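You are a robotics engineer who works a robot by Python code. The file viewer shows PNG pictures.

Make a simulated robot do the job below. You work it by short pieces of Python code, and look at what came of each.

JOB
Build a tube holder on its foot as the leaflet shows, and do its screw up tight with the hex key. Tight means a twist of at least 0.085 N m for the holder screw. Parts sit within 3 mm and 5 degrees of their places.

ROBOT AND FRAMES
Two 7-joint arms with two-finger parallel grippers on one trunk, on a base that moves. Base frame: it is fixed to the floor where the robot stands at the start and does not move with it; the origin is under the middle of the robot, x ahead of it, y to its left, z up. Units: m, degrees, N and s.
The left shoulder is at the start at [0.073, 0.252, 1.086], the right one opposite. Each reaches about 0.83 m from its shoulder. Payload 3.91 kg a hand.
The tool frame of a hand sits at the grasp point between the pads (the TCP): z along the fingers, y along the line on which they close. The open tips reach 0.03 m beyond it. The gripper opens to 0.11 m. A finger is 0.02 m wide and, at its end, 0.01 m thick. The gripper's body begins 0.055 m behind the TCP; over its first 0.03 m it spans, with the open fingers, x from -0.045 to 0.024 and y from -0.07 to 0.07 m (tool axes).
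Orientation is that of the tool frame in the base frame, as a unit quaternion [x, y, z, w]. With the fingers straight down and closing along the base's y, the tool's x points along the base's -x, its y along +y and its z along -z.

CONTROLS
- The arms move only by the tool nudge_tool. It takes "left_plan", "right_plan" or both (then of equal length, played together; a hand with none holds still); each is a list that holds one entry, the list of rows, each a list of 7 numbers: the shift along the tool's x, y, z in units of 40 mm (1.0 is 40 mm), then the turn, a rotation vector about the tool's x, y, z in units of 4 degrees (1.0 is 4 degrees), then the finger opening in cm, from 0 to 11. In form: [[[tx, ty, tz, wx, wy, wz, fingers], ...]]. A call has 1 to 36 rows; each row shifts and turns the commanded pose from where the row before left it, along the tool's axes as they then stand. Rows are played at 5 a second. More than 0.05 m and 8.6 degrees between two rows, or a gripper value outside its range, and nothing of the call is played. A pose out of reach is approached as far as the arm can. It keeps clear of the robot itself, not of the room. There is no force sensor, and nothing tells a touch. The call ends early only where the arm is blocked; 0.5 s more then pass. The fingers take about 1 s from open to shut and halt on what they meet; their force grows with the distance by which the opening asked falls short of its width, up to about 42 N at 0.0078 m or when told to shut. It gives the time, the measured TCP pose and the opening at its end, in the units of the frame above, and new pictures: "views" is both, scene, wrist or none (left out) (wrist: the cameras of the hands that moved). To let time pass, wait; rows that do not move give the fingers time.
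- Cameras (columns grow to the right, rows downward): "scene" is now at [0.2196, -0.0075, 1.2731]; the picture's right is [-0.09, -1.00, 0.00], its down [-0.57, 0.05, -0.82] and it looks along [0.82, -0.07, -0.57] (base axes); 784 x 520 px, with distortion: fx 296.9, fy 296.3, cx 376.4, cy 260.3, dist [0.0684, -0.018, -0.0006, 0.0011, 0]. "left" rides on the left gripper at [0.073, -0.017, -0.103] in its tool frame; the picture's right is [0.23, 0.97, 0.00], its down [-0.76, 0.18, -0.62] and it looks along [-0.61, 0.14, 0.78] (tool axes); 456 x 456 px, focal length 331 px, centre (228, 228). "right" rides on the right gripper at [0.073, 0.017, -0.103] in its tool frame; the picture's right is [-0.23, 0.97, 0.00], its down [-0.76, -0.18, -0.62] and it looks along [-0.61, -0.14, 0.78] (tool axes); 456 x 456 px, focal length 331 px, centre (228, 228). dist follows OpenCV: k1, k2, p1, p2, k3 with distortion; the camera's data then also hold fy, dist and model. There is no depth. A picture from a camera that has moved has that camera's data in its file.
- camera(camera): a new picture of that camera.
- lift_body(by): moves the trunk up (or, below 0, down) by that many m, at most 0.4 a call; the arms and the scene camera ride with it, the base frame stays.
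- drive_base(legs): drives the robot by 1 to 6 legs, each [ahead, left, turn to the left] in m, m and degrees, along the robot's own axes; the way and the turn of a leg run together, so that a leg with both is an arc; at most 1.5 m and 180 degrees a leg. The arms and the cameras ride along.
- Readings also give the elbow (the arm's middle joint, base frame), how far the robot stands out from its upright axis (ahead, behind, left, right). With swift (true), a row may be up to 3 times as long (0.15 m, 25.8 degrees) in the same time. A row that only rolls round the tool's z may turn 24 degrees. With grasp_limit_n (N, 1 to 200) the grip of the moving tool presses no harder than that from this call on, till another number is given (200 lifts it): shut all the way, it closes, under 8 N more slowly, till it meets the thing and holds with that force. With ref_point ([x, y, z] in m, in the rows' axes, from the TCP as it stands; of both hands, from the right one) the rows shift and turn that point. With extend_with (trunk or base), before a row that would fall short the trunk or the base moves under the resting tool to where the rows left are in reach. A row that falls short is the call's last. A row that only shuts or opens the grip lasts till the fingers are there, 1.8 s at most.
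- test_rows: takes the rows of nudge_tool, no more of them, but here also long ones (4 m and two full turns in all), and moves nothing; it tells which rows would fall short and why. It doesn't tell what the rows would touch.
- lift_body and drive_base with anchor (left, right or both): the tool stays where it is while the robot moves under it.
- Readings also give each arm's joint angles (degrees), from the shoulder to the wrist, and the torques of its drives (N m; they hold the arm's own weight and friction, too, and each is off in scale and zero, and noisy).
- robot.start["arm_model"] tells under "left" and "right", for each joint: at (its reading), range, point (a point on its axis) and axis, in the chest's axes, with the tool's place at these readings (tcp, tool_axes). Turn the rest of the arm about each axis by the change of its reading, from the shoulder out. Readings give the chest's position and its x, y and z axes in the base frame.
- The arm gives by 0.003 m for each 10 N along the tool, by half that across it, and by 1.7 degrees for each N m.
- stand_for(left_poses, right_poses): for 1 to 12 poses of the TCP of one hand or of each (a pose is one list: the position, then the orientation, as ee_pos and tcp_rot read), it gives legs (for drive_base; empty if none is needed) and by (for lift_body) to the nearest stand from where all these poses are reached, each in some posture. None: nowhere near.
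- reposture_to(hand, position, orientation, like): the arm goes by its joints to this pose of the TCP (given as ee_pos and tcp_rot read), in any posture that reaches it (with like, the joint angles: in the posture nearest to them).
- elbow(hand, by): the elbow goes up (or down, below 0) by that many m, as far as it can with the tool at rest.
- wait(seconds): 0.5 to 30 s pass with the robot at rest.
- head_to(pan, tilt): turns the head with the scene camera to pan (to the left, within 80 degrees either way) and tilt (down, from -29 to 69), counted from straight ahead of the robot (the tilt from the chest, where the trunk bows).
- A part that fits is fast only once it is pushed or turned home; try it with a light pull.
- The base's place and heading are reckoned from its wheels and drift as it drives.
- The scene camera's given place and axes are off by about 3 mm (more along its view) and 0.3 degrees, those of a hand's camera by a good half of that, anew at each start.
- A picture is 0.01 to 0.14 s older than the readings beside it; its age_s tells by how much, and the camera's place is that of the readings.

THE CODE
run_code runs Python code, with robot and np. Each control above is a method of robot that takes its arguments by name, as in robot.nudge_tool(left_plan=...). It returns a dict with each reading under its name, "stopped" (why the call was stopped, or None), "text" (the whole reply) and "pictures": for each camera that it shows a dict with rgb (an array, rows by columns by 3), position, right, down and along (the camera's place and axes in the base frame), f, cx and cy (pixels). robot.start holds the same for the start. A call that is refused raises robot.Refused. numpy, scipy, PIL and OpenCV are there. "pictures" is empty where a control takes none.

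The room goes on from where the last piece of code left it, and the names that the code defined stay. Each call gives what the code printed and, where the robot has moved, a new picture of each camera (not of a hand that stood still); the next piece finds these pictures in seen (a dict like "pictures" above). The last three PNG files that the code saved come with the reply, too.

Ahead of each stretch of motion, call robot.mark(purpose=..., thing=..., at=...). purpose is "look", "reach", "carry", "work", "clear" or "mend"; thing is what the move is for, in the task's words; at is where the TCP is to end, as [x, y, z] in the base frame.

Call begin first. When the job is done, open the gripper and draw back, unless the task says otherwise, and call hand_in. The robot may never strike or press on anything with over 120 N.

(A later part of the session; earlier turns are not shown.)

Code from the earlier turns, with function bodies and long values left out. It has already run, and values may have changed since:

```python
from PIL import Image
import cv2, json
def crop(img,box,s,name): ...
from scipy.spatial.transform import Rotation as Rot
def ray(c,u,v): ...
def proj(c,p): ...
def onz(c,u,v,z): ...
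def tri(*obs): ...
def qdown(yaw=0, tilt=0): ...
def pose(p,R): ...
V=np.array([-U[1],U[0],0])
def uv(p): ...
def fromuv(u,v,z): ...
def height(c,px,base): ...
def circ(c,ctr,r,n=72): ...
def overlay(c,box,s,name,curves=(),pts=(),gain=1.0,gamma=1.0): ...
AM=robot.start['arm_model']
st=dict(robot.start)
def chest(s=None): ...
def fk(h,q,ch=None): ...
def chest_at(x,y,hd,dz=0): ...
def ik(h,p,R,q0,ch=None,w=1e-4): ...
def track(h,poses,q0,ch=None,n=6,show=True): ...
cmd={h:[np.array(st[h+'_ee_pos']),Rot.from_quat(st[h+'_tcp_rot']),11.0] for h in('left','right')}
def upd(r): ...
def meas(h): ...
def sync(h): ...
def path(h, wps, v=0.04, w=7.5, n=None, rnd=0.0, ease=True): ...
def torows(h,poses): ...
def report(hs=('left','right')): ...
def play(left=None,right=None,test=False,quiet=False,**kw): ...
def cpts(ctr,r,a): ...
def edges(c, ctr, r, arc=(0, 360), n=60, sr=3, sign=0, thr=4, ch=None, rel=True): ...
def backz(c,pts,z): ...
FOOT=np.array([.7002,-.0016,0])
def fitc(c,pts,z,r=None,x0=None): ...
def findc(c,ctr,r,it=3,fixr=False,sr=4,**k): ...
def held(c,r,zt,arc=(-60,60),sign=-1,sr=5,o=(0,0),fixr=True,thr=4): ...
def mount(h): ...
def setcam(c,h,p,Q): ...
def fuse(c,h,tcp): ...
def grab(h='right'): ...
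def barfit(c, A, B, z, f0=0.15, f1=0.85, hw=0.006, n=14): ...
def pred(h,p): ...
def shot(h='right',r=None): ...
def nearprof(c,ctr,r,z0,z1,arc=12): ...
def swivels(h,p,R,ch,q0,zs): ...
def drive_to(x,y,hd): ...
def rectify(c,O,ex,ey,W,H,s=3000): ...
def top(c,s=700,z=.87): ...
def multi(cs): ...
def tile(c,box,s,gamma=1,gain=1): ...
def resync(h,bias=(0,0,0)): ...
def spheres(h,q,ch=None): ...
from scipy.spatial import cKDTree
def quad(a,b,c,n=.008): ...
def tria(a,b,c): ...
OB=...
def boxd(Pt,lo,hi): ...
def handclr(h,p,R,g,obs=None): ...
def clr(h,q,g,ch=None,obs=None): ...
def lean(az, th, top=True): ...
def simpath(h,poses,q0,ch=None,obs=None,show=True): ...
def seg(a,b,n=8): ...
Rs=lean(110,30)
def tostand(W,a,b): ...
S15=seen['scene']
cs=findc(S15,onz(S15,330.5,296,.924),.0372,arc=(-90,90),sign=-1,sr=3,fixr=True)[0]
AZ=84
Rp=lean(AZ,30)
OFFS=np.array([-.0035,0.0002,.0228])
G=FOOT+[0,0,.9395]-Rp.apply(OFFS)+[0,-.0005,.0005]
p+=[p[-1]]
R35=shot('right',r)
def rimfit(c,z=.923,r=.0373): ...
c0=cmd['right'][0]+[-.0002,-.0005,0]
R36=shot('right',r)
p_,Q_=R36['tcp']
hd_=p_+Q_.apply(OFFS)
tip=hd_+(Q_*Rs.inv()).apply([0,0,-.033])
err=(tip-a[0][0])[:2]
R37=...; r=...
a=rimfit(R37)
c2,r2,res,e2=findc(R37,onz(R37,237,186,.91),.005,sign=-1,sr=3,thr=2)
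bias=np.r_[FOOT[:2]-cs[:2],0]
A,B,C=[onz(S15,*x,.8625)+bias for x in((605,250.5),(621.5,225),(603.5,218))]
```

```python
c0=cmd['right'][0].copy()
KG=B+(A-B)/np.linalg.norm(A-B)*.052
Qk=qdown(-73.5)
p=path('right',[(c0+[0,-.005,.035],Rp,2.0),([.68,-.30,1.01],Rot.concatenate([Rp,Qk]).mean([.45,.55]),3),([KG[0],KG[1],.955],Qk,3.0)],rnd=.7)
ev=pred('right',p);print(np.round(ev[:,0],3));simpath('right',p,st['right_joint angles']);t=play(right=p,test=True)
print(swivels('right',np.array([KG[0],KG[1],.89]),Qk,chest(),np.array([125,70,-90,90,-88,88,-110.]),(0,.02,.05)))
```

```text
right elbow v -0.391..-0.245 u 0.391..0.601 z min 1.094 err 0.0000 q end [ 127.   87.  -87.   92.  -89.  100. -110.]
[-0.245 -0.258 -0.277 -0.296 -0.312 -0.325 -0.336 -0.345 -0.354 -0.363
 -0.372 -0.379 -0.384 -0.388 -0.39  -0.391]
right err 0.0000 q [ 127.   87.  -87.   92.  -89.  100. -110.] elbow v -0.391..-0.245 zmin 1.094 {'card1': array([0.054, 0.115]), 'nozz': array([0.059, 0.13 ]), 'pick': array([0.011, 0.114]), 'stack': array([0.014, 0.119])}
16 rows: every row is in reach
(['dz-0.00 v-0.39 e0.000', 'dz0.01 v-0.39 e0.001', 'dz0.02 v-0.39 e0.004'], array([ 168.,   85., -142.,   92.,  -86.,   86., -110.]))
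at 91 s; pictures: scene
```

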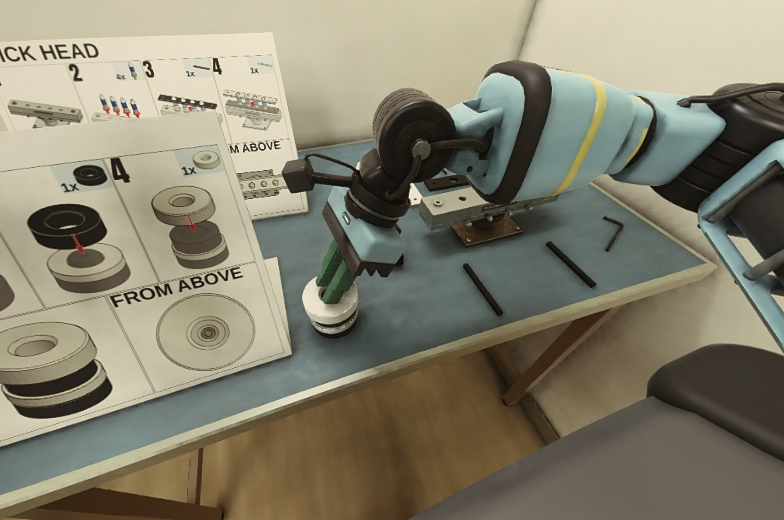

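```python
robot.mark(purpose="reach",thing="hex key",at=[float(KG[0]),float(KG[1]),0.89])
p=path('right',[(c0+[0,-.005,.04],Rp,2.0),([.635,-.30,1.01],Rot.concatenate([Rp,Qk]).mean([.45,.55]),3),([KG[0],KG[1]+.004,.955],Qk,3.0)],rnd=.7)
p+=[p[-1]]
simpath('right',p,st['right_joint angles']);t=play(right=p,test=True)
if 'every row' in t['text']: r=play(right=p)
```

```text
right err 0.0000 q [ 126.   87.  -86.   93.  -89.  100. -109.] elbow v -0.391..-0.244 zmin 1.093 {'card1': array([0.053, 0.114]), 'pick': array([0.034, 0.116]), 'stack': array([0.015, 0.119])}
17 rows: every row is in reach
right p [ 0.5999 -0.5105  0.9561] dp mm [2.7 0.5 1.1] dR deg [0.07 0.09 0.17] w 0.0293 q [117.7, 86.6, -78.2, 92.3, -89.8, 99.2, -109.3] elbow [0.2973, -0.4691, 1.0949] v -0.393 tq [12.52, 0.79, 8.86, 1.26, 0.11, -0.14, -0.12]
clock 95.0 base [0.2569, 0.129, -8.5] out [0.487, 0.305, 0.561, 0.651] chest [0.3173, 0.1207, 1.1016] stopped None
at 95 s; pictures: scene, right
```

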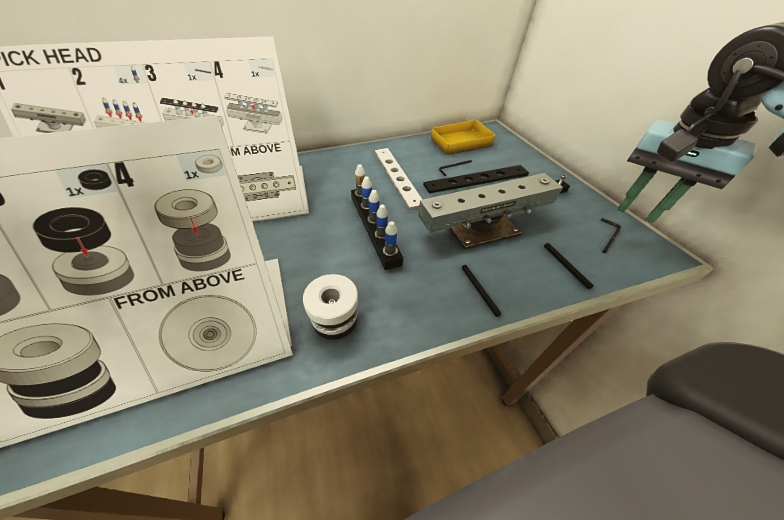

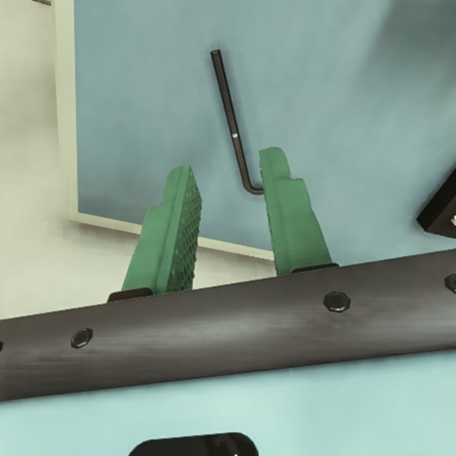

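```python
R38=grab();S17=seen['scene']
A,B=[onz(R38,*x,.8625) for x in((215,50),(248.5,191.5))]
w,A2,B2=barfit(R38,A,B,.8625,f0=.05,f1=.85);print(w,A2,B2,np.linalg.norm(A2-B2))
kd=(B2-A2)/np.linalg.norm(B2-A2);ky=np.degrees(np.arctan2(kd[1],kd[0]));print('heading',ky)
overlay(R38,(190,35,290,205),6,'a.png',pts=proj(R38,[A2,B2]),gamma=.7)
print('table edge',uv(onz(R38,75,220,.86)),uv(onz(R38,200,246,.86)))
print(R38['tcp'][0],R38['tcp'][1].as_euler('xyz',degrees=True),cmd['right'][0])
overlay(S17,(305,275,360,325),16,'b.png',gamma=.8)
```

```text
0.005300000000000001 [ 0.5898 -0.4723  0.8625] [ 0.6165 -0.5591  0.8625] 0.09078141155553981
heading -72.89055919297522
table edge [ 0.6065 -0.4729  0.86  ] [ 0.703  -0.4723  0.86  ]
[ 0.5992 -0.5107  0.9556] [-179.9557   -0.0211  106.6742] [ 0.5972 -0.511   0.955 ]
at 95 s; pictures: a.png, b.png
```

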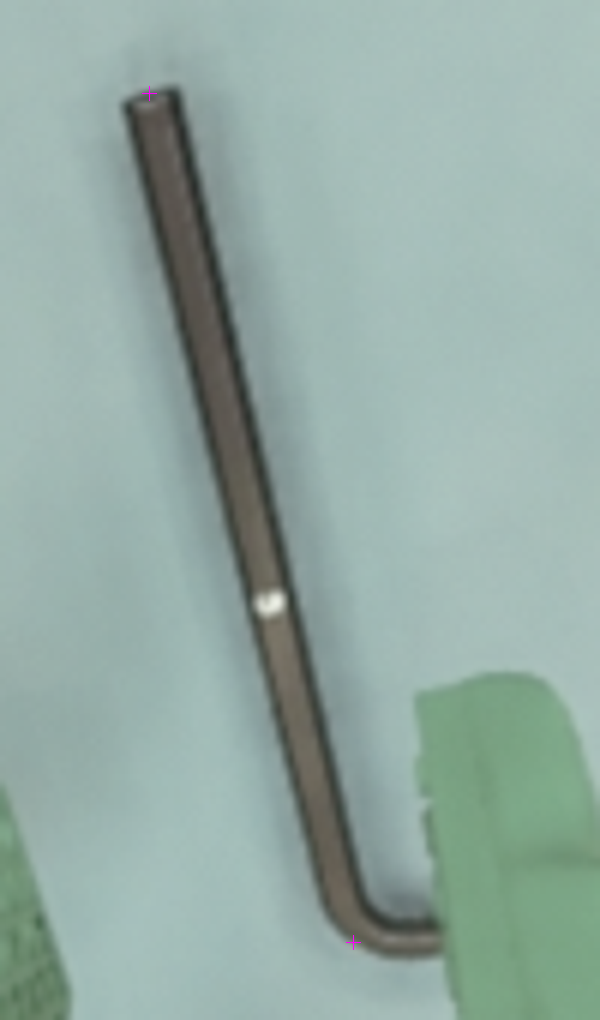

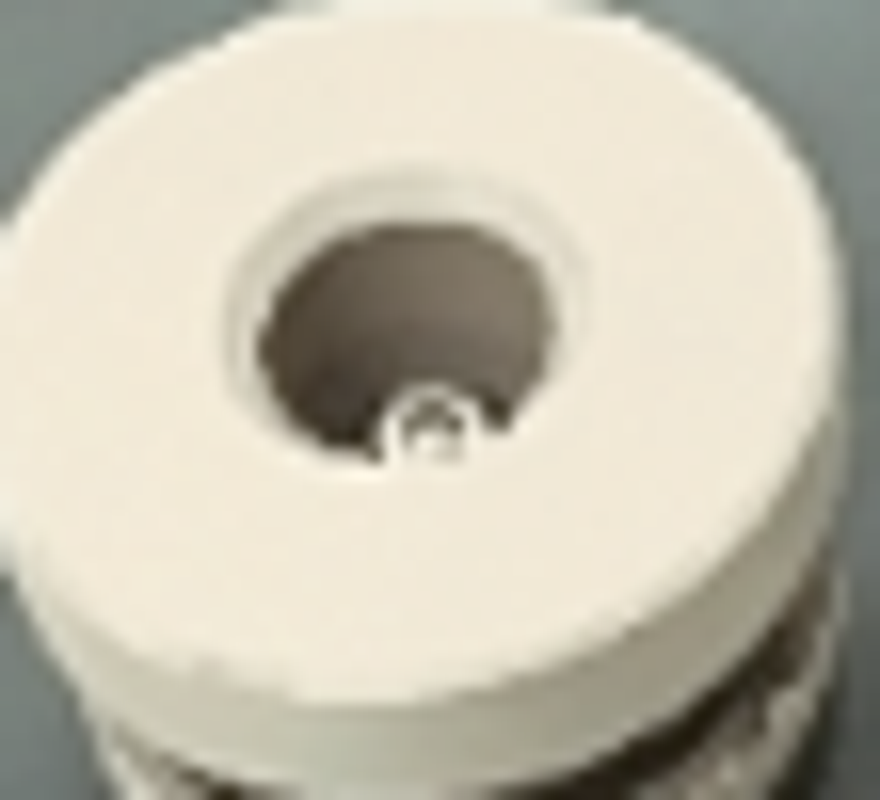

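```python
KEY0=dict(tip=A2,corner=B2,yaw=ky)
KG=B2-kd*.052;Qk=qdown(ky-.15)
tg=np.array([KG[0]-.001,KG[1],.8885])
p=[(tg+[0,0,dz],Qk,g) for dz,g in((.055,2.6),(.033,2.0),(.016,2.0),(.006,2.0),(.0015,2.0),(0,2.0))]
r=play(right=p,views='wrist');R39=shot('right',r);p_,Q_=R39['tcp']
w,A3,B3=barfit(R39,A2,B2,.8625,f0=.1,f1=.45);print(w,Q_.inv().apply(A3-p_),Q_.inv().apply(B3-p_),p_)
overlay(R39,(150,30,310,270),4.5,'a.png',pts=proj(R39,[A2,B2]),gamma=.7)
```

```text
right p [ 0.5995 -0.5082  0.8909] dp mm [-0.7  1.2  2.4] dR deg [-0.18  0.14  0.03] w 0.0201 q [112.3, 87.4, -82.2, 93.7, -90.5, 89.4, -109.2] elbow [0.2926, -0.4656, 1.0854] v -0.391 tq [12.36, 1.48, 8.76, 0.56, 0.17, -0.29, -0.14]
clock 96.6 base [0.2568, 0.129, -8.5] out [0.487, 0.306, 0.56, 0.649] chest [0.319, 0.1201, 1.0969] stopped None
0.0054 [ 0.0368 -0.      0.0279] [-0.0539  0.0036  0.028 ] [ 0.599  -0.508   0.8905]
at 97 s; pictures: scene, right, a.png
```

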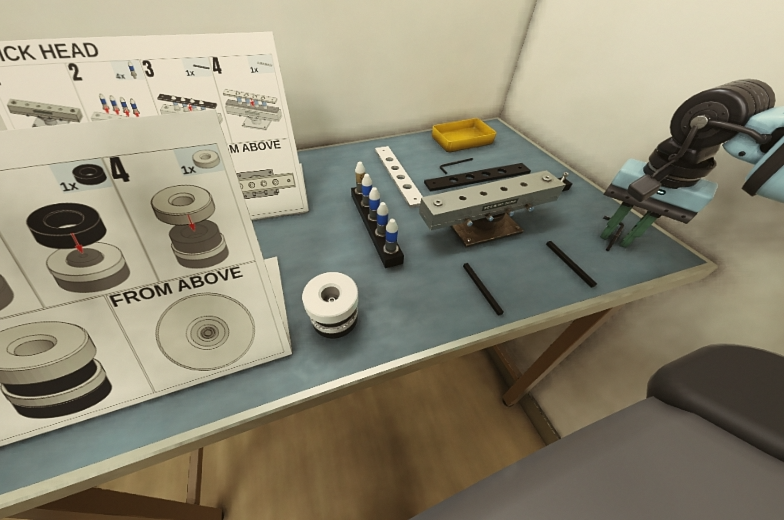

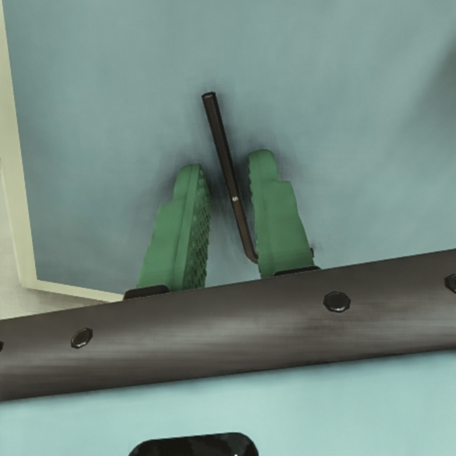

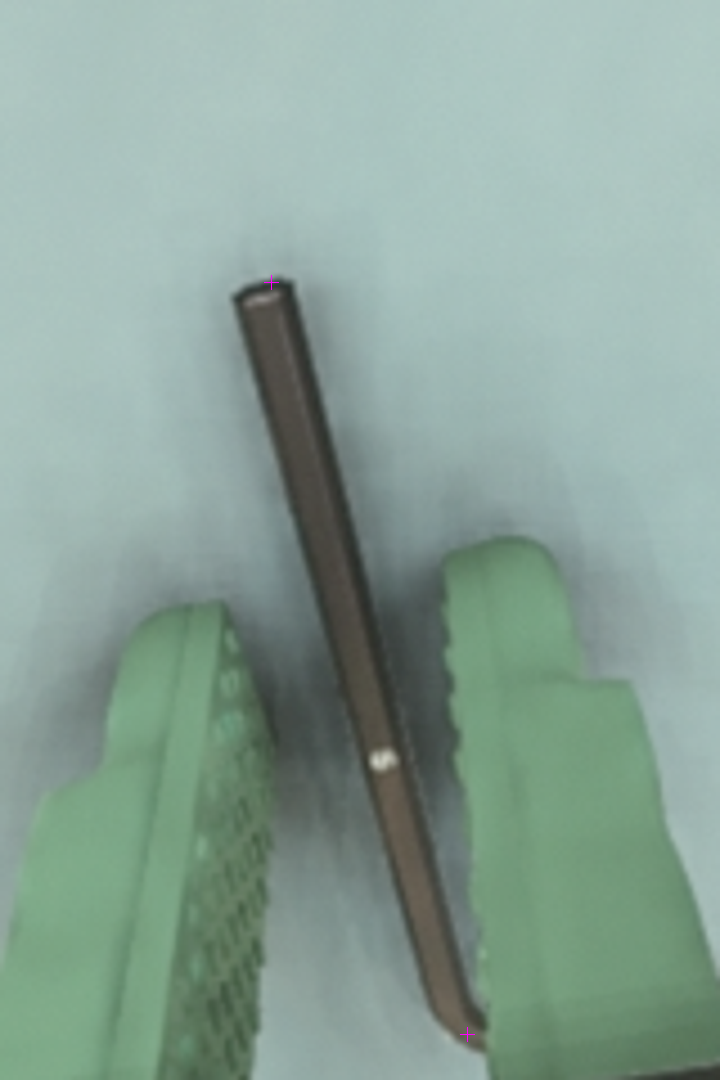

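```python
c0=cmd['right'][0]+[0.0003,0,-.0015]
r=play(right=[(c0,Qk,2.0),(c0,Qk,0.0)],views='wrist');R40=shot('right',r);z0=st['right_ee_pos'][2]
if .002<st['right_gripper_width']<.007:
    robot.mark(purpose="carry",thing="hex key",at=[float(c0[0]),float(c0[1]),0.90])
    r=play(right=[(c0+[0,0,dz],Qk,0.0) for dz in(.003,.006,.009)],views='wrist');R41=shot('right',r);print('rose',st['right_ee_pos'][2]-z0)
    Image.fromarray(np.hstack([tile(R40,(170,70,330,290),4,.7),tile(R41,(170,70,330,290),4,.7)])).save('a.png')
```

```text
right p [ 0.5999 -0.5078  0.8909] dp mm [-0.6  1.6  3.9] dR deg [0.   0.   0.19] w 0.0047 q [112.2, 87.3, -82.1, 93.5, -90.5, 89.3, -109.3] elbow [0.2954, -0.4639, 1.084] v -0.388 tq [10.23, 1.32, 7.02, 0.68, 0.06, -0.45, -0.17]
clock 97.3 base [0.2568, 0.129, -8.5] out [0.488, 0.307, 0.56, 0.649] chest [0.3186, 0.1206, 1.097] stopped None
right p [ 0.6003 -0.5075  0.8957] dp mm [-0.2  1.9 -0.3] dR deg [-0.02  0.16  0.19] w 0.0047 q [112.6, 87.4, -81.4, 93.7, -90.4, 90.5, -109.2] elbow [0.292, -0.4634, 1.0848] v -0.389 tq [12.77, 1.74, 9.1, 0.96, 0.23, -0.08, -0.1]
clock 98.3 base [0.2569, 0.1289, -8.5] out [0.487, 0.306, 0.56, 0.649] chest [0.3192, 0.1199, 1.0969] stopped None
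rose 0.0048000000000000265
at 98 s; pictures: scene, right, a.png
```

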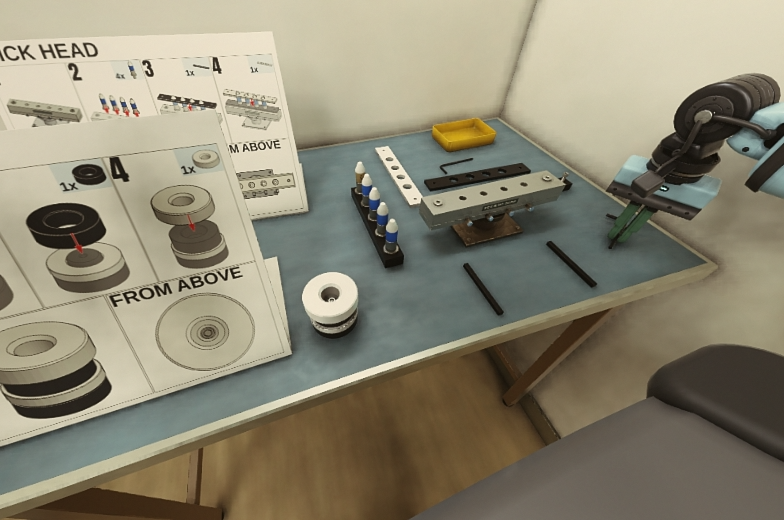

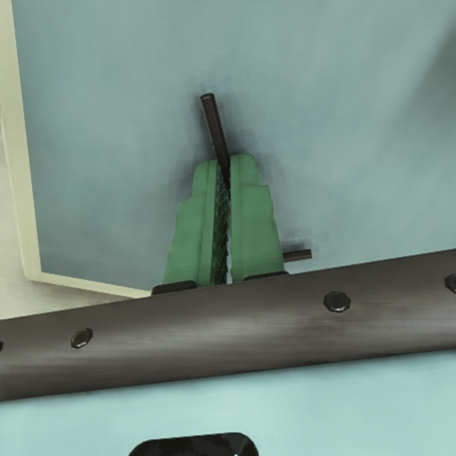

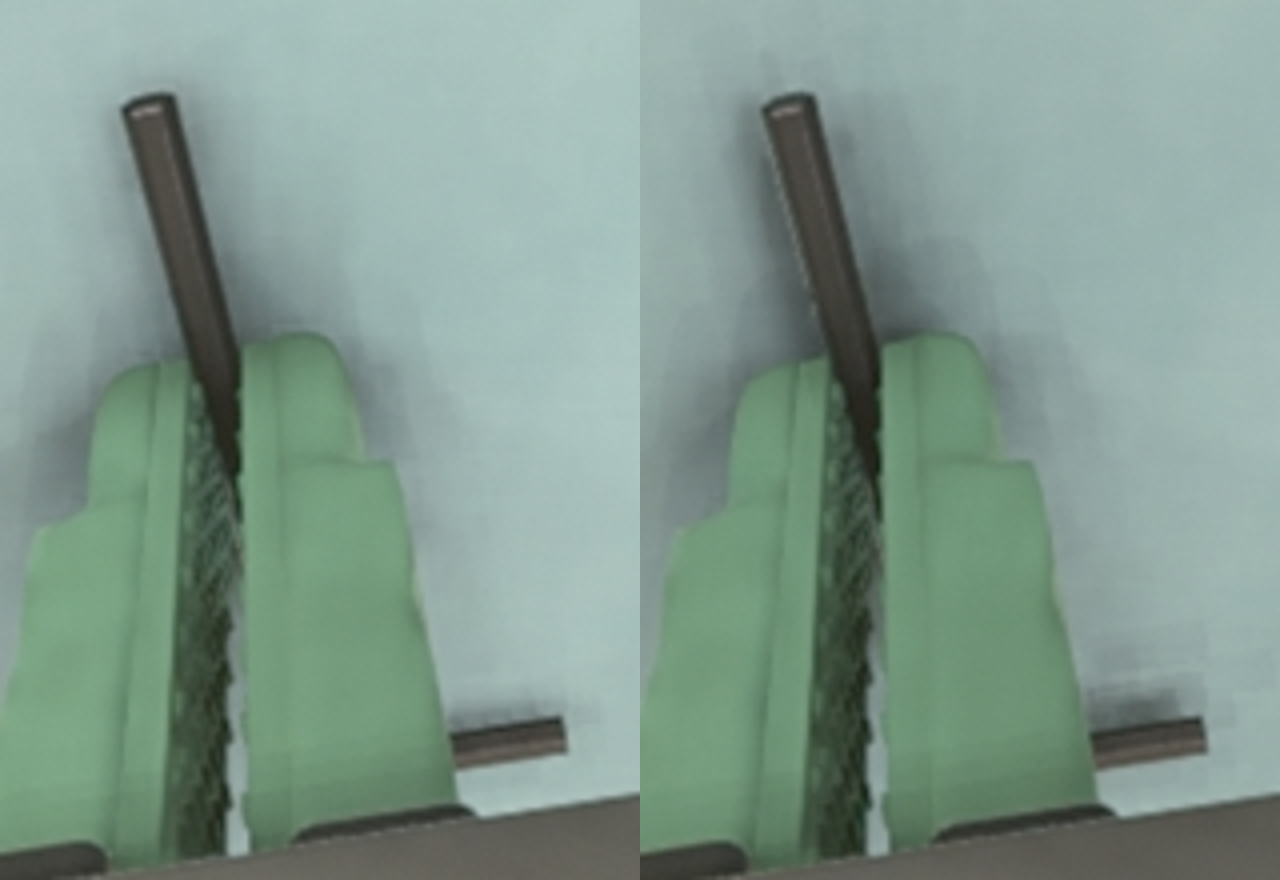

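```python
p_,Q_=R41['tcp']
zk=.0275
def intool(c,u,v,axis,val):
    o,d=ray(c,u,v);p0,Q0=c['tcp'];o=Q0.inv().apply(o-p0);d=Q0.inv().apply(d);return o+d*(val-o[axis])/d[axis]
print('tip',intool(R41,207.3,95,2,zk),'short end',intool(R41,311.5,253.5,2,zk))
KC=np.array([-.0535,0,zk])   # key corner in the right tool frame
OB['stack']=np.vstack([cpts([FOOT[0],FOOT[1],z],r_,np.linspace(0,6.28,30)) for z,r_ in((.926,.037),(.926,.02),(.905,.037),(.88,.035))])
OB['table']=quad((.578,-.47,.872),(.578,.65,.872),(.78,-.47,.872),n=.02)[0]
def handover(C,az,th,side):
    Rr=qdown(az,th);pr=C-Rr.apply(KC);M=Rr.as_matrix()
    zl=M[:,0];xl=side*M[:,1];Rl_=Rot.from_matrix(np.stack([xl,np.cross(zl,xl),zl],1));return pr,Rr,C-Rl_.apply([0,0,.005]),Rl_
def follow(h,W,q0,ch=None,n=8):
    q=np.array(q0,float);p0,Q0,_=fk(h,q,ch);em=0;qs=[]
    for a in W:
        for x in seg((p0,Q0,0),(a[0],a[1],0),n): q,e=ik(h,x[0],x[1],q,ch,w=1e-3);em=max(em,e);qs.append(q)
        p0,Q0=a[0],a[1]
    return q,em,np.array(qs)
qR=np.array(st['right_joint angles']);qL=np.array(st['left_joint angles'])
qR1,_,_=follow('right',[(np.array([.62,-.36,1.0]),Qk)],qR,n=4)
out=[]
for (u_,v_,z_) in((.65,.0,1.04),(.66,.07,1.04),(.70,.0,1.08),(.66,-.06,1.04)):
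  for az in(0,20,40,60):
    for th in(50,65,80):
        C=fromuv(u_,v_,z_);pr,Rr,pl_,Rl_=handover(C,az,th,1)
        q,e,qs=follow('right',[(pr,Rr)],qR1,n=5)
        if e>.002: continue
        q2,e2=ik('left',pl_,Rl_,qL,w=1e-3);pl2=handover(C,az,th,-1);q3,e3=ik('left',pl2[2],pl2[3],qL+[0,0,0,0,0,0,150],w=1e-3)
        print((u_,v_,z_),az,th,'R',np.round(q),'L+',np.round(q2),'%.3f'%e2,'L-',np.round(q3),'%.3f'%e3)
```

```text
tip [0.0362 0.0005 0.0275] short end [-0.0563  0.0331  0.0275]
(0.7, 0.0, 1.08) 40 50 R [  64.   58.    3.  138.  -90.   87. -171.] L+ [ 131.  -17.  -74.   45.  -56.   89. -154.] 0.000 L- [132. -17. -77.  45. -52.  88.  25.] 0.000
at 98 s; pictures: none, as the robot has not moved
```

```python
import time
def fkJ(h,q,ch):
    m=AM[h];cp,cR=ch;R=np.eye(3);t=np.zeros(3);pts=np.zeros((7,3));axs=np.zeros((7,3))
    for i in range(7):
        a=AX[h][i];p=PT[h][i];pts[i]=R@p+t;axs[i]=R@a
        th=np.radians(q[i]-m['at'][i]);K=KK[h][i];Ri=np.eye(3)+np.sin(th)*K+(1-np.cos(th))*K@K
        t=t+R@(p-Ri@p);R=R@Ri
    p=cp+cR@(R@np.array(m['tcp'])+t);pts=pts@cR.T+cp;axs=axs@cR.T
    return p,cR@R@TA[h],pts,np.vstack([np.cross(axs,p-pts).T,axs.T*.2])
AX={h:[np.array(a)/np.linalg.norm(a) for a in AM[h]['axis']] for h in AM};PT={h:np.array(AM[h]['point']) for h in AM}
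KK={h:[np.array([[0,-a[2],a[1]],[a[2],0,-a[0]],[-a[1],a[0],0]]) for a in AX[h]] for h in AM};TA={h:Rot.from_matrix(np.array(AM[h]['tool_axes']).T).as_matrix() for h in AM}
def fik(h,p,R,q0,ch=None,it=25,mg=4):
    ch=ch or chest();lo,hi=np.array(AM[h]['range']).T;q=np.array(q0,float);Rm=R.as_matrix()
    for k in range(it):
        a,B,pts,J=fkJ(h,q,ch);e=np.r_[p-a,.2*cv2.Rodrigues(Rm@B.T)[0].ravel()]
        if np.linalg.norm(e)<3e-4:break
        Wt=np.ones(7)
        for _ in range(2):
            Jw=J*Wt;dq=np.degrees(Wt*(Jw.T@np.linalg.solve(Jw@Jw.T+2e-5*np.eye(6),e)))
            bad=((q+dq>hi-mg)&(dq>0))|((q+dq<lo+mg)&(dq<0))
            if not bad.any():break
            Wt[bad]=0.
        q=np.clip(q+dq*min(1,15/np.abs(dq).max()),lo+mg,hi-mg)
    return q,float(np.linalg.norm(e))
def ffollow(h,W,q0,ch=None,n=6):
    ch=ch or chest();q=np.array(q0,float);p0,Q0,_=fk(h,q,ch);em=0
    for a in W:
        for x in seg((p0,Q0,0),(a[0],a[1],0),n):
            q,e=fik(h,x[0],x[1],q,ch);em=max(em,e)
            if em>.004:return q,em
        p0,Q0=a[0],a[1]
    return q,em
def margin(h,q): lo,hi=np.array(AM[h]['range']).T;return np.minimum(q-lo,hi-q).min()
OBs={k:v[::3] if len(v)>600 else v for k,v in OB.items() if k in('card1','stack','nozz','pick','table')}
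def search(ch,q0,N,seed=0):
    rng=np.random.default_rng(seed);out=[]
    for i in range(N):
        u_,v_,z_=rng.uniform(.61,.76),rng.uniform(-.15,.15),rng.uniform(1.0,1.2);az=rng.uniform(-30,100);th=rng.uniform(10,95)
        C=fromuv(u_,v_,z_);pr,Rr,pl_,Rl_=handover(C,az,th,1)
        q,e=ffollow('right',[(pr,Rr)],q0,ch)
        if e>.001:continue
        q2,e2=ffollow('left',[(pl_+[0,0,.0],handover(C,az,th,1)[3])],qL,ch)
        q3,e3=ffollow('left',[(pl_,handover(C,az,th,-1)[3])],qL+[0,0,0,0,0,0,170],ch)
        if min(e2,e3)>.001:continue
        qq=q2 if e2<.001 else q3
        c1=min(min(x) for x in clr('right',q,.5,ch,OBs).values());c2=min(min(x) for x in clr('left',qq,3,ch,OBs).values())
        out.append((min(margin('right',q),margin('left',q3 if e3<.001 else q2)),np.round([u_,v_,z_,az,th],2),np.round(q),np.round(q2) if e2<.001 else None,np.round(q3) if e3<.001 else None,round(c1,3),round(c2,3)))
    return out
t0=time.time();out=search(chest(),qR1,900);print(time.time()-t0,len(out))
for x in sorted(out,key=lambda t:-t[0])[:10]:print(x)
```

```text
8.321074724197388 47
(np.float64(13.005851498109593), array([ 0.72,  0.11,  1.03, 61.49, 79.79]), array([ 146.,   64., -134.,  125., -138.,  -18., -139.]), array([ 136.,   -3.,  -87.,   72.,  -71.,   89., -124.]), array([137.,  -3., -88.,  71., -70.,  88.,  55.]), np.float64(0.022), np.float64(0.046))
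(np.float64(12.581060325576487), array([ 0.67,  0.12,  1.17, 39.39, 42.08]), array([ 133.,   53.,  -56.,  131.,  -79.,   82., -143.]), array([ 135.,    6.,  -71.,   69.,  -41.,   89., -146.]), array([135.,   6., -72.,  69., -40.,  89.,  33.]), np.float64(0.181), np.float64(0.072))
(np.float64(12.37604789664249), array([ 0.72,  0.13,  1.14, 47.69, 33.66]), array([ 129.,   47.,  -60.,  118.,  -78.,   87., -160.]), array([ 128.,   10.,  -70.,   68.,  -42.,   83., -148.]), array([129.,  10., -72.,  68., -40.,  82.,  31.]), np.float64(0.139), np.float64(0.011))
(np.float64(12.335755830479613), array([ 0.75,  0.1 ,  1.13, 39.34, 19.17]), array([ 132.,   41.,  -62.,  107.,  -77.,  103., -157.]), array([ 124.,   -4.,  -68.,   40.,  -34.,   95., -165.]), array([124.,  -4., -70.,  40., -32.,  95.,  15.]), np.float64(0.151), np.float64(-0.028))
(np.float64(12.25872787567198), array([ 0.66,  0.09,  1.11, 33.89, 25.86]), array([ 133.,   51.,  -59.,  132.,  -74.,   95., -137.]), array([ 122.,    5.,  -70.,   72.,  -36.,   83., -155.]), array([123.,   5., -72.,  71., -35.,  82.,  24.]), np.float64(0.179), np.float64(0.011))
(np.float64(12.042109692783384), array([ 0.69,  0.03,  1.08, 32.6 , 25.08]), array([ 128.,   63.,  -62.,  132.,  -76.,   91., -149.]), array([ 120.,   -9.,  -71.,   51.,  -39.,   88., -163.]), array([121.,  -9., -73.,  51., -38.,  87.,  16.]), np.float64(0.138), np.float64(-0.02))
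(np.float64(11.306436999870357), array([ 0.63,  0.09,  1.07, 42.69, 14.72]), array([ 130.,   49.,  -62.,  133.,  -69.,   99., -142.]), array([ 110.,   14.,  -70.,   90.,  -38.,   63., -152.]), array([111.,  14., -72.,  90., -36.,  62.,  27.]), np.float64(0.154), np.float64(-0.019))
(np.float64(10.387320346288789), array([ 0.69,  0.05,  1.09, 27.03, 27.86]), array([ 130.,   60.,  -62.,  134.,  -80.,   91., -139.]), array([ 123.,  -12.,  -71.,   44.,  -38.,   97., -167.]), array([124., -12., -73.,  44., -37.,  96.,  12.]), np.float64(0.149), np.float64(-0.014))
(np.float64(10.32817097258527), array([ 0.62,  0.11,  1.09, 52.58, 23.37]), array([ 129.,   53.,  -60.,  134.,  -69.,   91., -155.]), array([ 117.,   19.,  -72.,  100.,  -47.,   55., -137.]), array([118.,  20., -74., 100., -45.,  54.,  42.]), np.float64(0.159), np.float64(0.037))
(np.float64(10.063117290357468), array([ 0.72,  0.14,  1.05, 50.1 , 21.07]), array([ 124.,   44.,  -67.,  118.,  -82.,   91., -162.]), array([ 112.,   16.,  -71.,   77.,  -41.,   71., -156.]), array([113.,  16., -72.,  77., -39.,  71.,  23.]), np.float64(0.098), np.float64(-0.045))
at 98 s; pictures: none, as the robot has not moved
```

```python
def handpts(h,p,R,g):
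    s=1 if h=='right' else -1;out=[]
    for lo,hi in(([-.045,-.066,-.10],[.024,.066,-.055]),([-.012,g/200,-.055],[.012,g/200+.018,.03]),([-.012,-g/200-.018,-.055],[.012,-g/200,.03]),([.03,.02*s-.022,-.14],[.098,.02*s+.022,-.09])):
        ax=[np.linspace(a,b,max(2,int((b-a)/.011)+1)) for a,b in zip(lo,hi)];out.append(np.stack(np.meshgrid(*ax),-1).reshape(-1,3))
    return p+R.apply(np.vstack(out))
def between(qr,gr,ql,gl,ch=None):
    pr,Rr,_=fk('right',qr,ch);pl_,Rl_,_=fk('left',ql,ch);A_=handpts('right',pr,Rr,gr);B_=handpts('left',pl_,Rl_,gl)
    d=cKDTree(A_).query(B_)[0].min();Sr=spheres('right',qr,ch);Sl=spheres('left',ql,ch)
    d2=min([np.linalg.norm(B_-c,axis=1).min()-r_ for c,r_ in Sr]+[np.linalg.norm(A_-c,axis=1).min()-r_ for c,r_ in Sl]+[np.linalg.norm(c-c2)-r_-r2 for c,r_ in Sr for c2,r2 in Sl])
    return d,d2
def simboth(pl,pr,obs=None):
    ql=np.array(st['left_joint angles'],float);qr=np.array(st['right_joint angles'],float);N=max(len(pl or[]),len(pr or[]));w={};dm=[9,9];em=0;ev=[];mg=99
    for i in range(N):
        gl,gr=cmd['left'][2],cmd['right'][2]
        if pl: x=pl[min(i,len(pl)-1)];ql,e=fik('left',x[0],x[1],ql,mg=2);gl=x[2];em=max(em,e)
        if pr: x=pr[min(i,len(pr)-1)];qr,e=fik('right',x[0],x[1],qr,mg=2);gr=x[2];em=max(em,e)
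        dm=np.minimum(dm,between(qr,gr,ql,gl));ev.append(fk('right',qr)[2][3]@V);mg=min(mg,margin('left',ql),margin('right',qr))
        for h,q,g in(('left',ql,gl),('right',qr,gr)):
            for k,x in clr(h,q,g,None,obs).items(): w[h[0]+':'+k]=min(w.get(h[0]+':'+k,9),min(x))
    print('err %.4f margin %.0f'%(em,mg),'L',np.round(ql),'R',np.round(qr),'between',np.round(dm,3),'R elbow v %.3f'%min(ev),{k:round(float(x),3) for k,x in w.items() if x<.05})
KC=np.array([-.0548,0,zk]);ZC=.009
def handover(C,az,th,side):
    Rr=qdown(az,th);pr=C-Rr.apply(KC);M=Rr.as_matrix()
    zl=M[:,0];xl=side*M[:,1];Rl_=Rot.from_matrix(np.stack([xl,np.cross(zl,xl),zl],1));return pr,Rr,C-Rl_.apply([0,0,ZC]),Rl_
HC=fromuv(.665,.11,1.12);Hpr,HRr,Hpl,HRl=handover(HC,42,42,-1)
c0=cmd['right'][0].copy()
pr=path('right',[(c0+[0,.01,.07],Qk),([.64,-.28,1.05],qdown(-25,10)),(Hpr,HRr)],rnd=.8)
pre=Hpl-HRl.apply([0,0,.05])
pl=path('left',[([.69,.24,1.16],qdown(40),6),(pre+[0,.03,.02],Rot.concatenate([qdown(125),HRl]).mean([.35,.65]),3.5),(pre,HRl,3.0)],rnd=.8,w=8.2)
print(len(pl),len(pr),np.degrees((HRl*qdown(132).inv()).as_rotvec()))
simboth(pl,pr);t=play(pl,pr,test=True)
```

```text
25 20 [-32.1183  35.671   -0.    ]
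err 0.0002 margin 6 L [ 150.   11. -101.   71.  -16.   80.   17.] R [ 126.   59.  -58.  138.  -83.   76. -147.] between [0.063 0.105] R elbow v -0.391 {'l:card1': 0.042, 'r:pick': 0.029, 'r:table': 0.013}
25 rows: every row is in reach
at 98 s; pictures: scene
```

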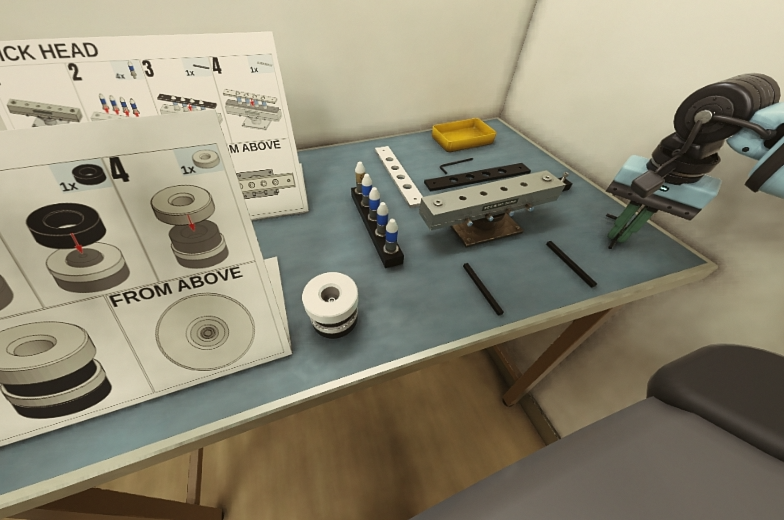

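```python
pr=path('right',[(c0+[0,.01,.07],Qk),([.63,-.28,1.05],qdown(-25,10)),(Hpr,HRr)],rnd=.8,n=len(pl))
simboth(pl,pr);t=play(pl,pr,test=True);assert 'every row' in t['text']
robot.mark(purpose="carry",thing="hex key, handed to the left hand",at=[float(x) for x in Hpr])
r=play(pl+[pl[-1]],pr+[pr[-1]])
```

```text
err 0.0003 margin 6 L [ 150.   11. -101.   71.  -16.   80.   17.] R [ 126.   59.  -58.  138.  -83.   76. -147.] between [0.063 0.105] R elbow v -0.391 {'l:card1': 0.042, 'r:pick': 0.027, 'r:table': 0.009}
25 rows: every row is in reach
left p [ 0.7055 -0.0086  1.1599] dp mm [-0.1 -0.3  0.4] dR deg [0.17 0.18 0.09] w 0.0306 q [148.1, 10.7, -97.1, 70.1, -18.9, 80.8, 19.3] elbow [0.6703, 0.357, 1.2345] v 0.495 tq [14.05, 1.78, 8.86, -3.89, 0.67, -0.35, -0.1]
right p [ 0.6278 -0.0742  1.1036] dp mm [-1.2  3.  -0.2] dR deg [ 0.04  0.26 -0.17] w 0.0047 q [126.5, 59.0, -58.1, 137.9, -82.5, 76.2, -146.1] elbow [0.4504, -0.4298, 1.1193] v -0.321 tq [14.51, -0.33, 6.1, -2.25, -0.18, -0.69, -0.1]
clock 104.1 base [0.2569, 0.129, -8.5] out [0.612, 0.306, 0.355, 0.596] chest [0.3181, 0.119, 1.0956] stopped None
at 104 s; pictures: scene, right, left
```

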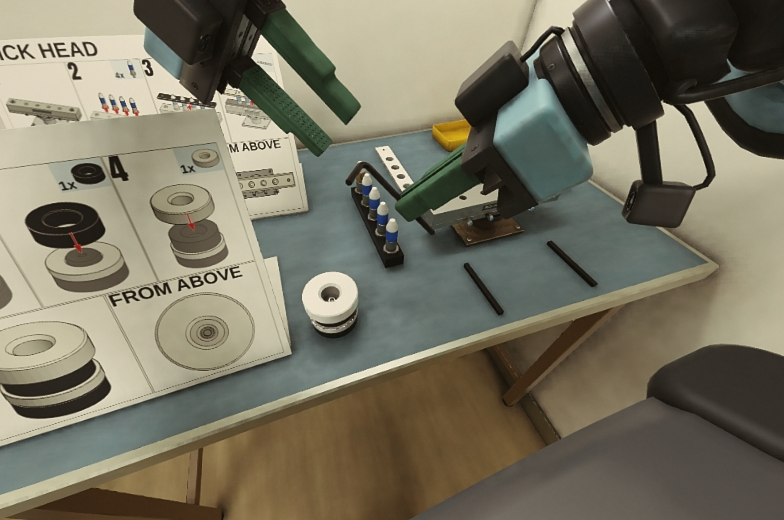

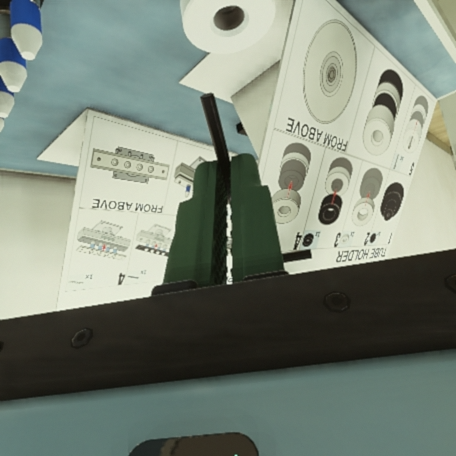

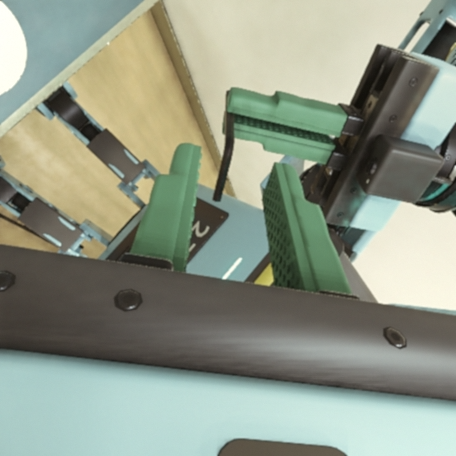

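```python
R42=grab();L5=grab('left');S18=seen['scene']
pR,QR=R42['tcp'];pL,QL=L5['tcp']
print('tip',intool(R42,207.3,95,2,zk),'short end',intool(R42,311,253.5,2,zk))
def keypts(p,Q,KC=KC):
    a=[KC+[s,0,0] for s in np.linspace(.006,.091,18)]+[KC+[0,s,0] for s in np.linspace(.006,.033,7)]
    return p+Q.apply(a)
K=keypts(pR,QR)
print('in left tool',QL.inv().apply(K[[0,17,24]]-pL))
overlay(L5,(170,60,370,260),5.5,'a.png',[proj(L5,K)],pts=proj(L5,[pL+QL.apply([x,y,.03]) for x in(-.01,.01) for y in(-.0153,.0153)]+[pR+QR.apply([x,y,.03]) for x in(-.01,.01) for y in(-.0124,.0124)]),gamma=.8)
overlay(S18,(280,90,480,250),6,'b.png',[proj(S18,K)],pts=proj(S18,[pL+QL.apply([x,y,.03]) for x in(-.01,.01) for y in(-.0153,.0153)]),gamma=.8)
overlay(R42,(150,70,350,290),5,'c.png',[proj(R42,K)],gamma=.7)
```

```text
tip [0.0362 0.0005 0.0275] short end [-0.0562  0.0329  0.0275]
in left tool [[-0.0025 -0.0018  0.0645]
 [-0.0026 -0.0017  0.1495]
 [-0.0355 -0.0019  0.0585]]
at 104 s; pictures: a.png, b.png, c.png
```

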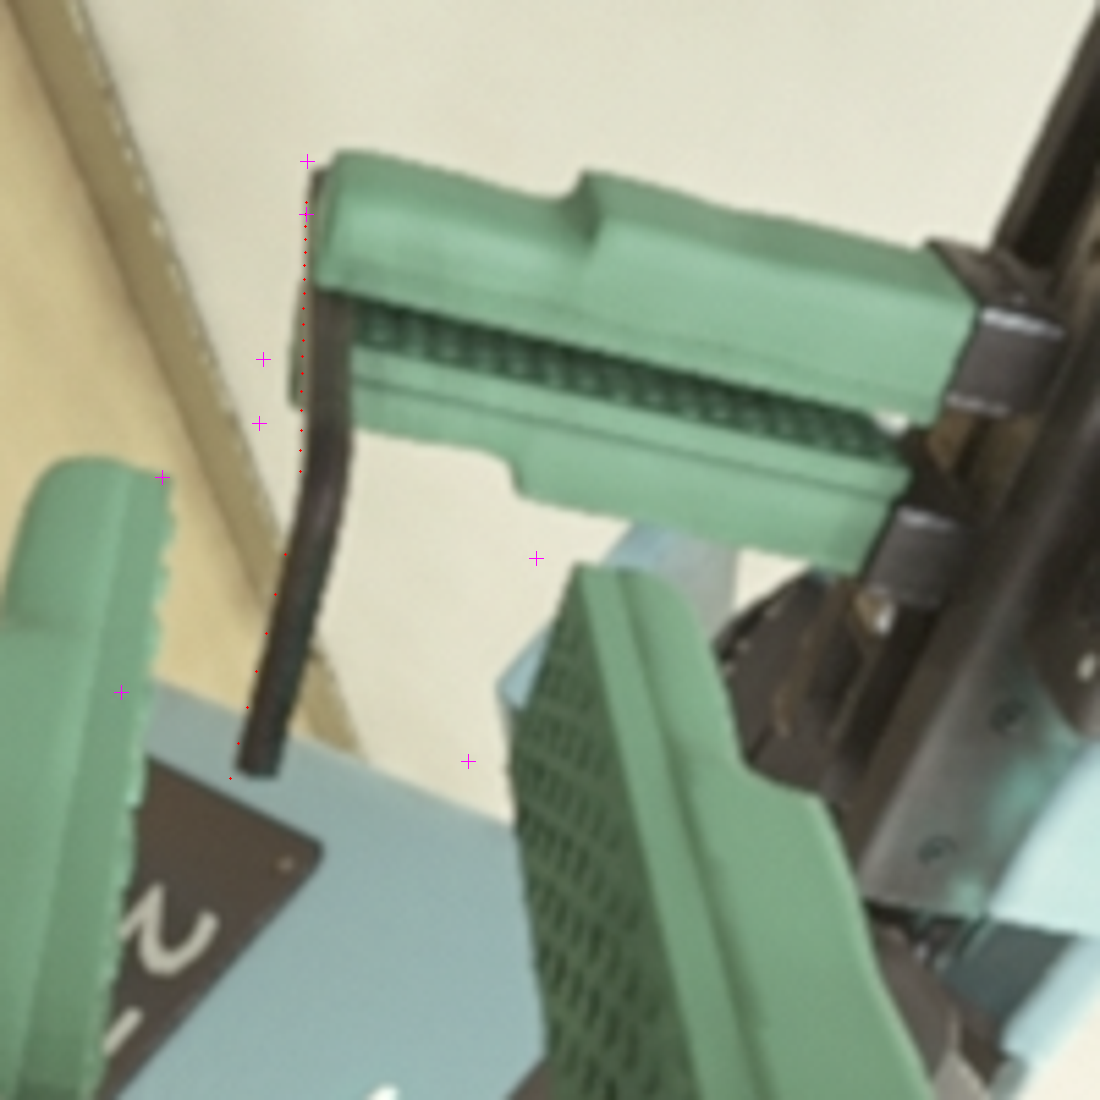

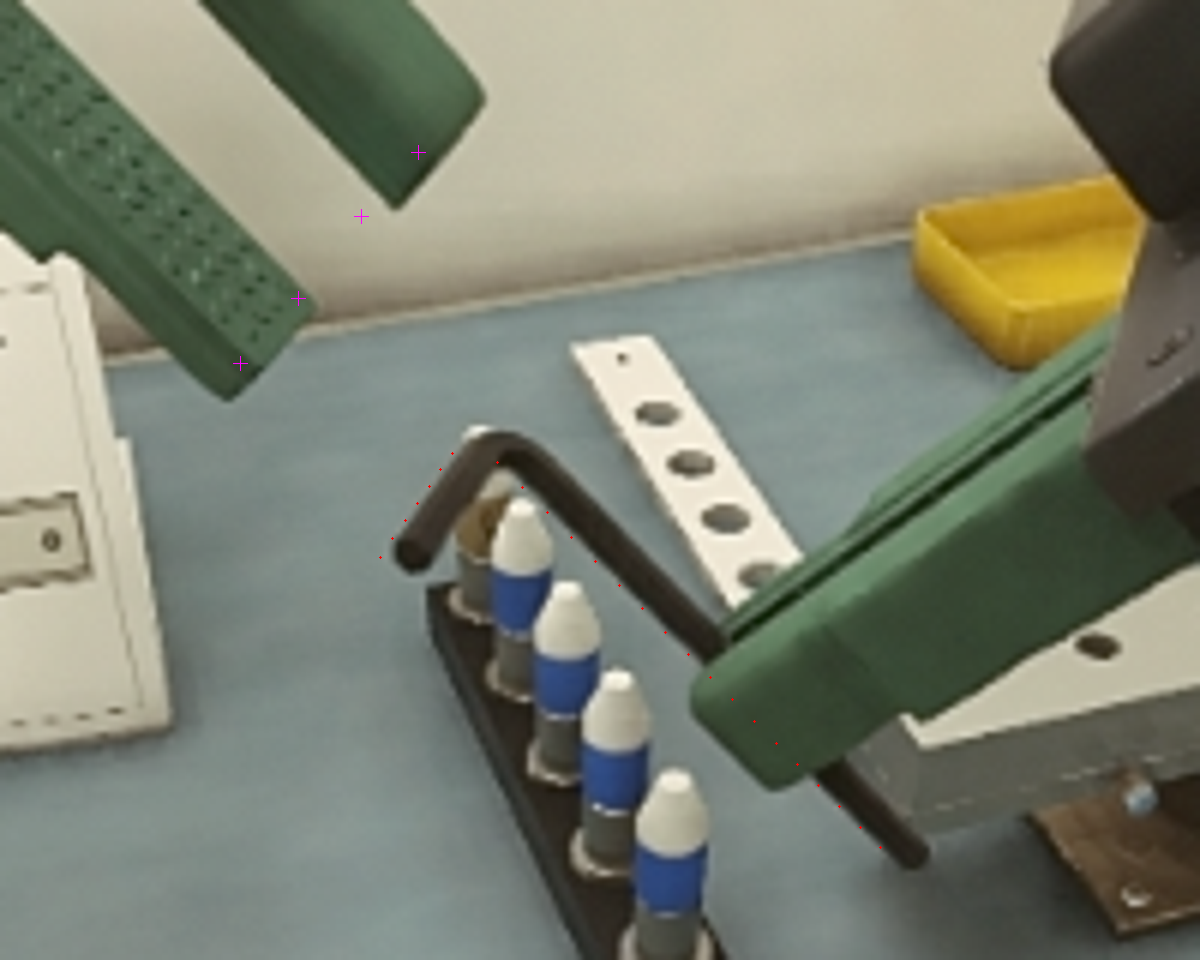

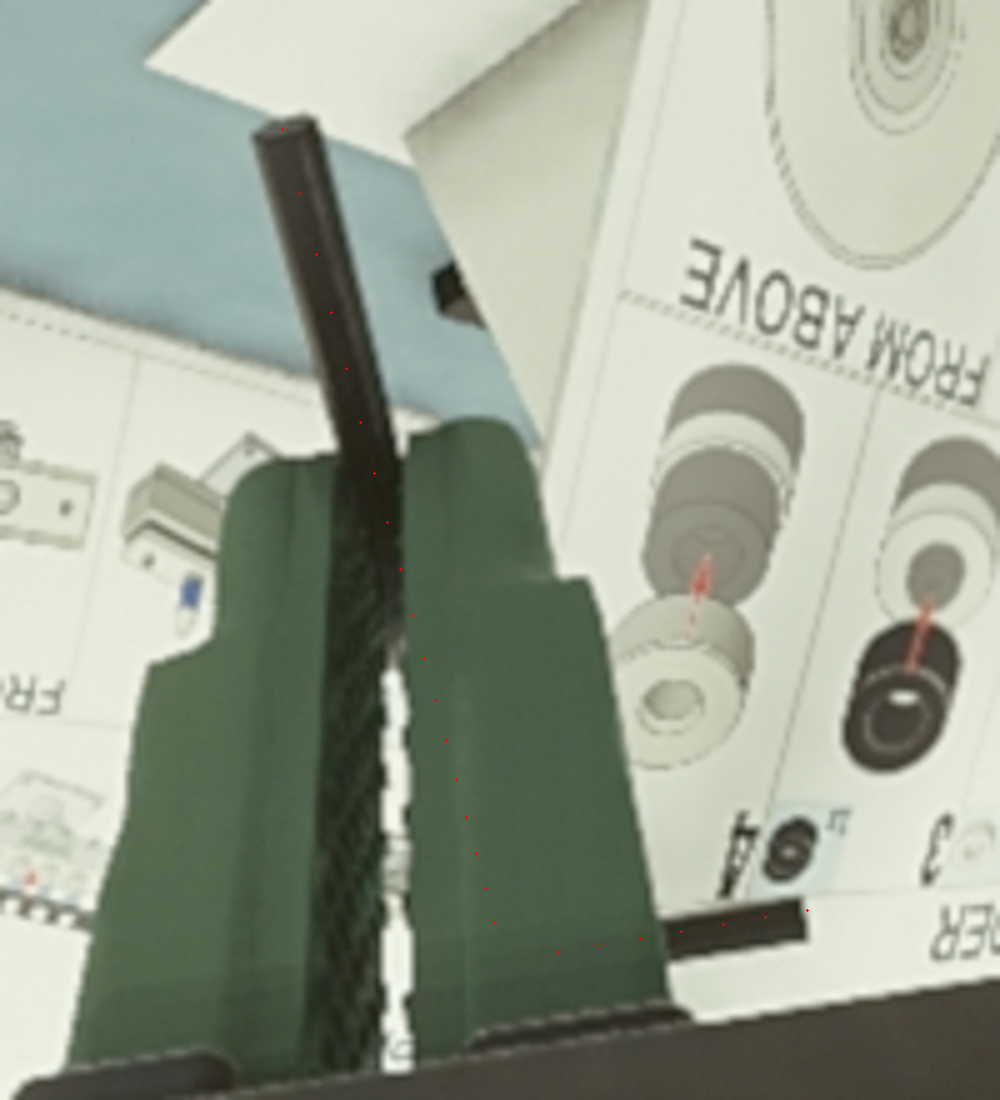

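```python
c0=cmd['left'][0].copy();Ql=cmd['left'][1]
tg=c0+Ql.apply([-.0025,-.0011,.0495])
robot.mark(purpose="reach",thing="hex key's bend, with the left hand",at=[float(x) for x in tg])
p=[(c0+Ql.apply([-.0025*min(1,f*3),-.0011*min(1,f*3),.0495*f]),Ql,g) for f,g in((.15,2.4),(.42,1.7),(.7,1.7),(.9,1.7),(1,1.7),(1,1.7))]
simboth(p,None);t=play(left=p,test=True);assert 'every row' in t['text']
r=play(left=p,views='both');L6=shot('left',r);S19=r['pictures']['scene'];R43=shot('right')
pR,QR=R43['tcp'];pL,QL=L6['tcp'];K=keypts(pR,QR);print('in left tool',QL.inv().apply(K[[0,17,24]]-pL))
overlay(L6,(180,70,310,270),5.5,'a.png',[proj(L6,K)],gamma=.7)
overlay(S19,(300,120,450,250),7,'b.png',gamma=.7)
```

```text
err 0.0003 margin 6 L [147.  10. -98.  78. -20.  72.  20.] R [ 126.   59.  -58.  138.  -82.   76. -146.] between [0.022 0.092] R elbow v -0.322 {'l:card1': 0.042}
6 rows: every row is in reach
left p [ 0.6769 -0.0319  1.1252] dp mm [-0.2 -1.4 -0.3] dR deg [0.25 0.38 0.01] w 0.0174 q [146.4, 10.0, -97.7, 77.5, -20.6, 72.5, 20.9] elbow [0.6742, 0.3486, 1.2235] v 0.487 tq [13.56, 2.27, 9.32, -3.94, 0.68, -0.33, -0.12]
clock 105.6 base [0.2569, 0.129, -8.5] out [0.586, 0.306, 0.349, 0.597] chest [0.318, 0.119, 1.0956] stopped None
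in left tool [[-0.0003 -0.      0.0145]
 [-0.0003 -0.0001  0.0995]
 [-0.0333 -0.0002  0.0085]]
at 106 s; pictures: scene, left, a.png, b.png
```

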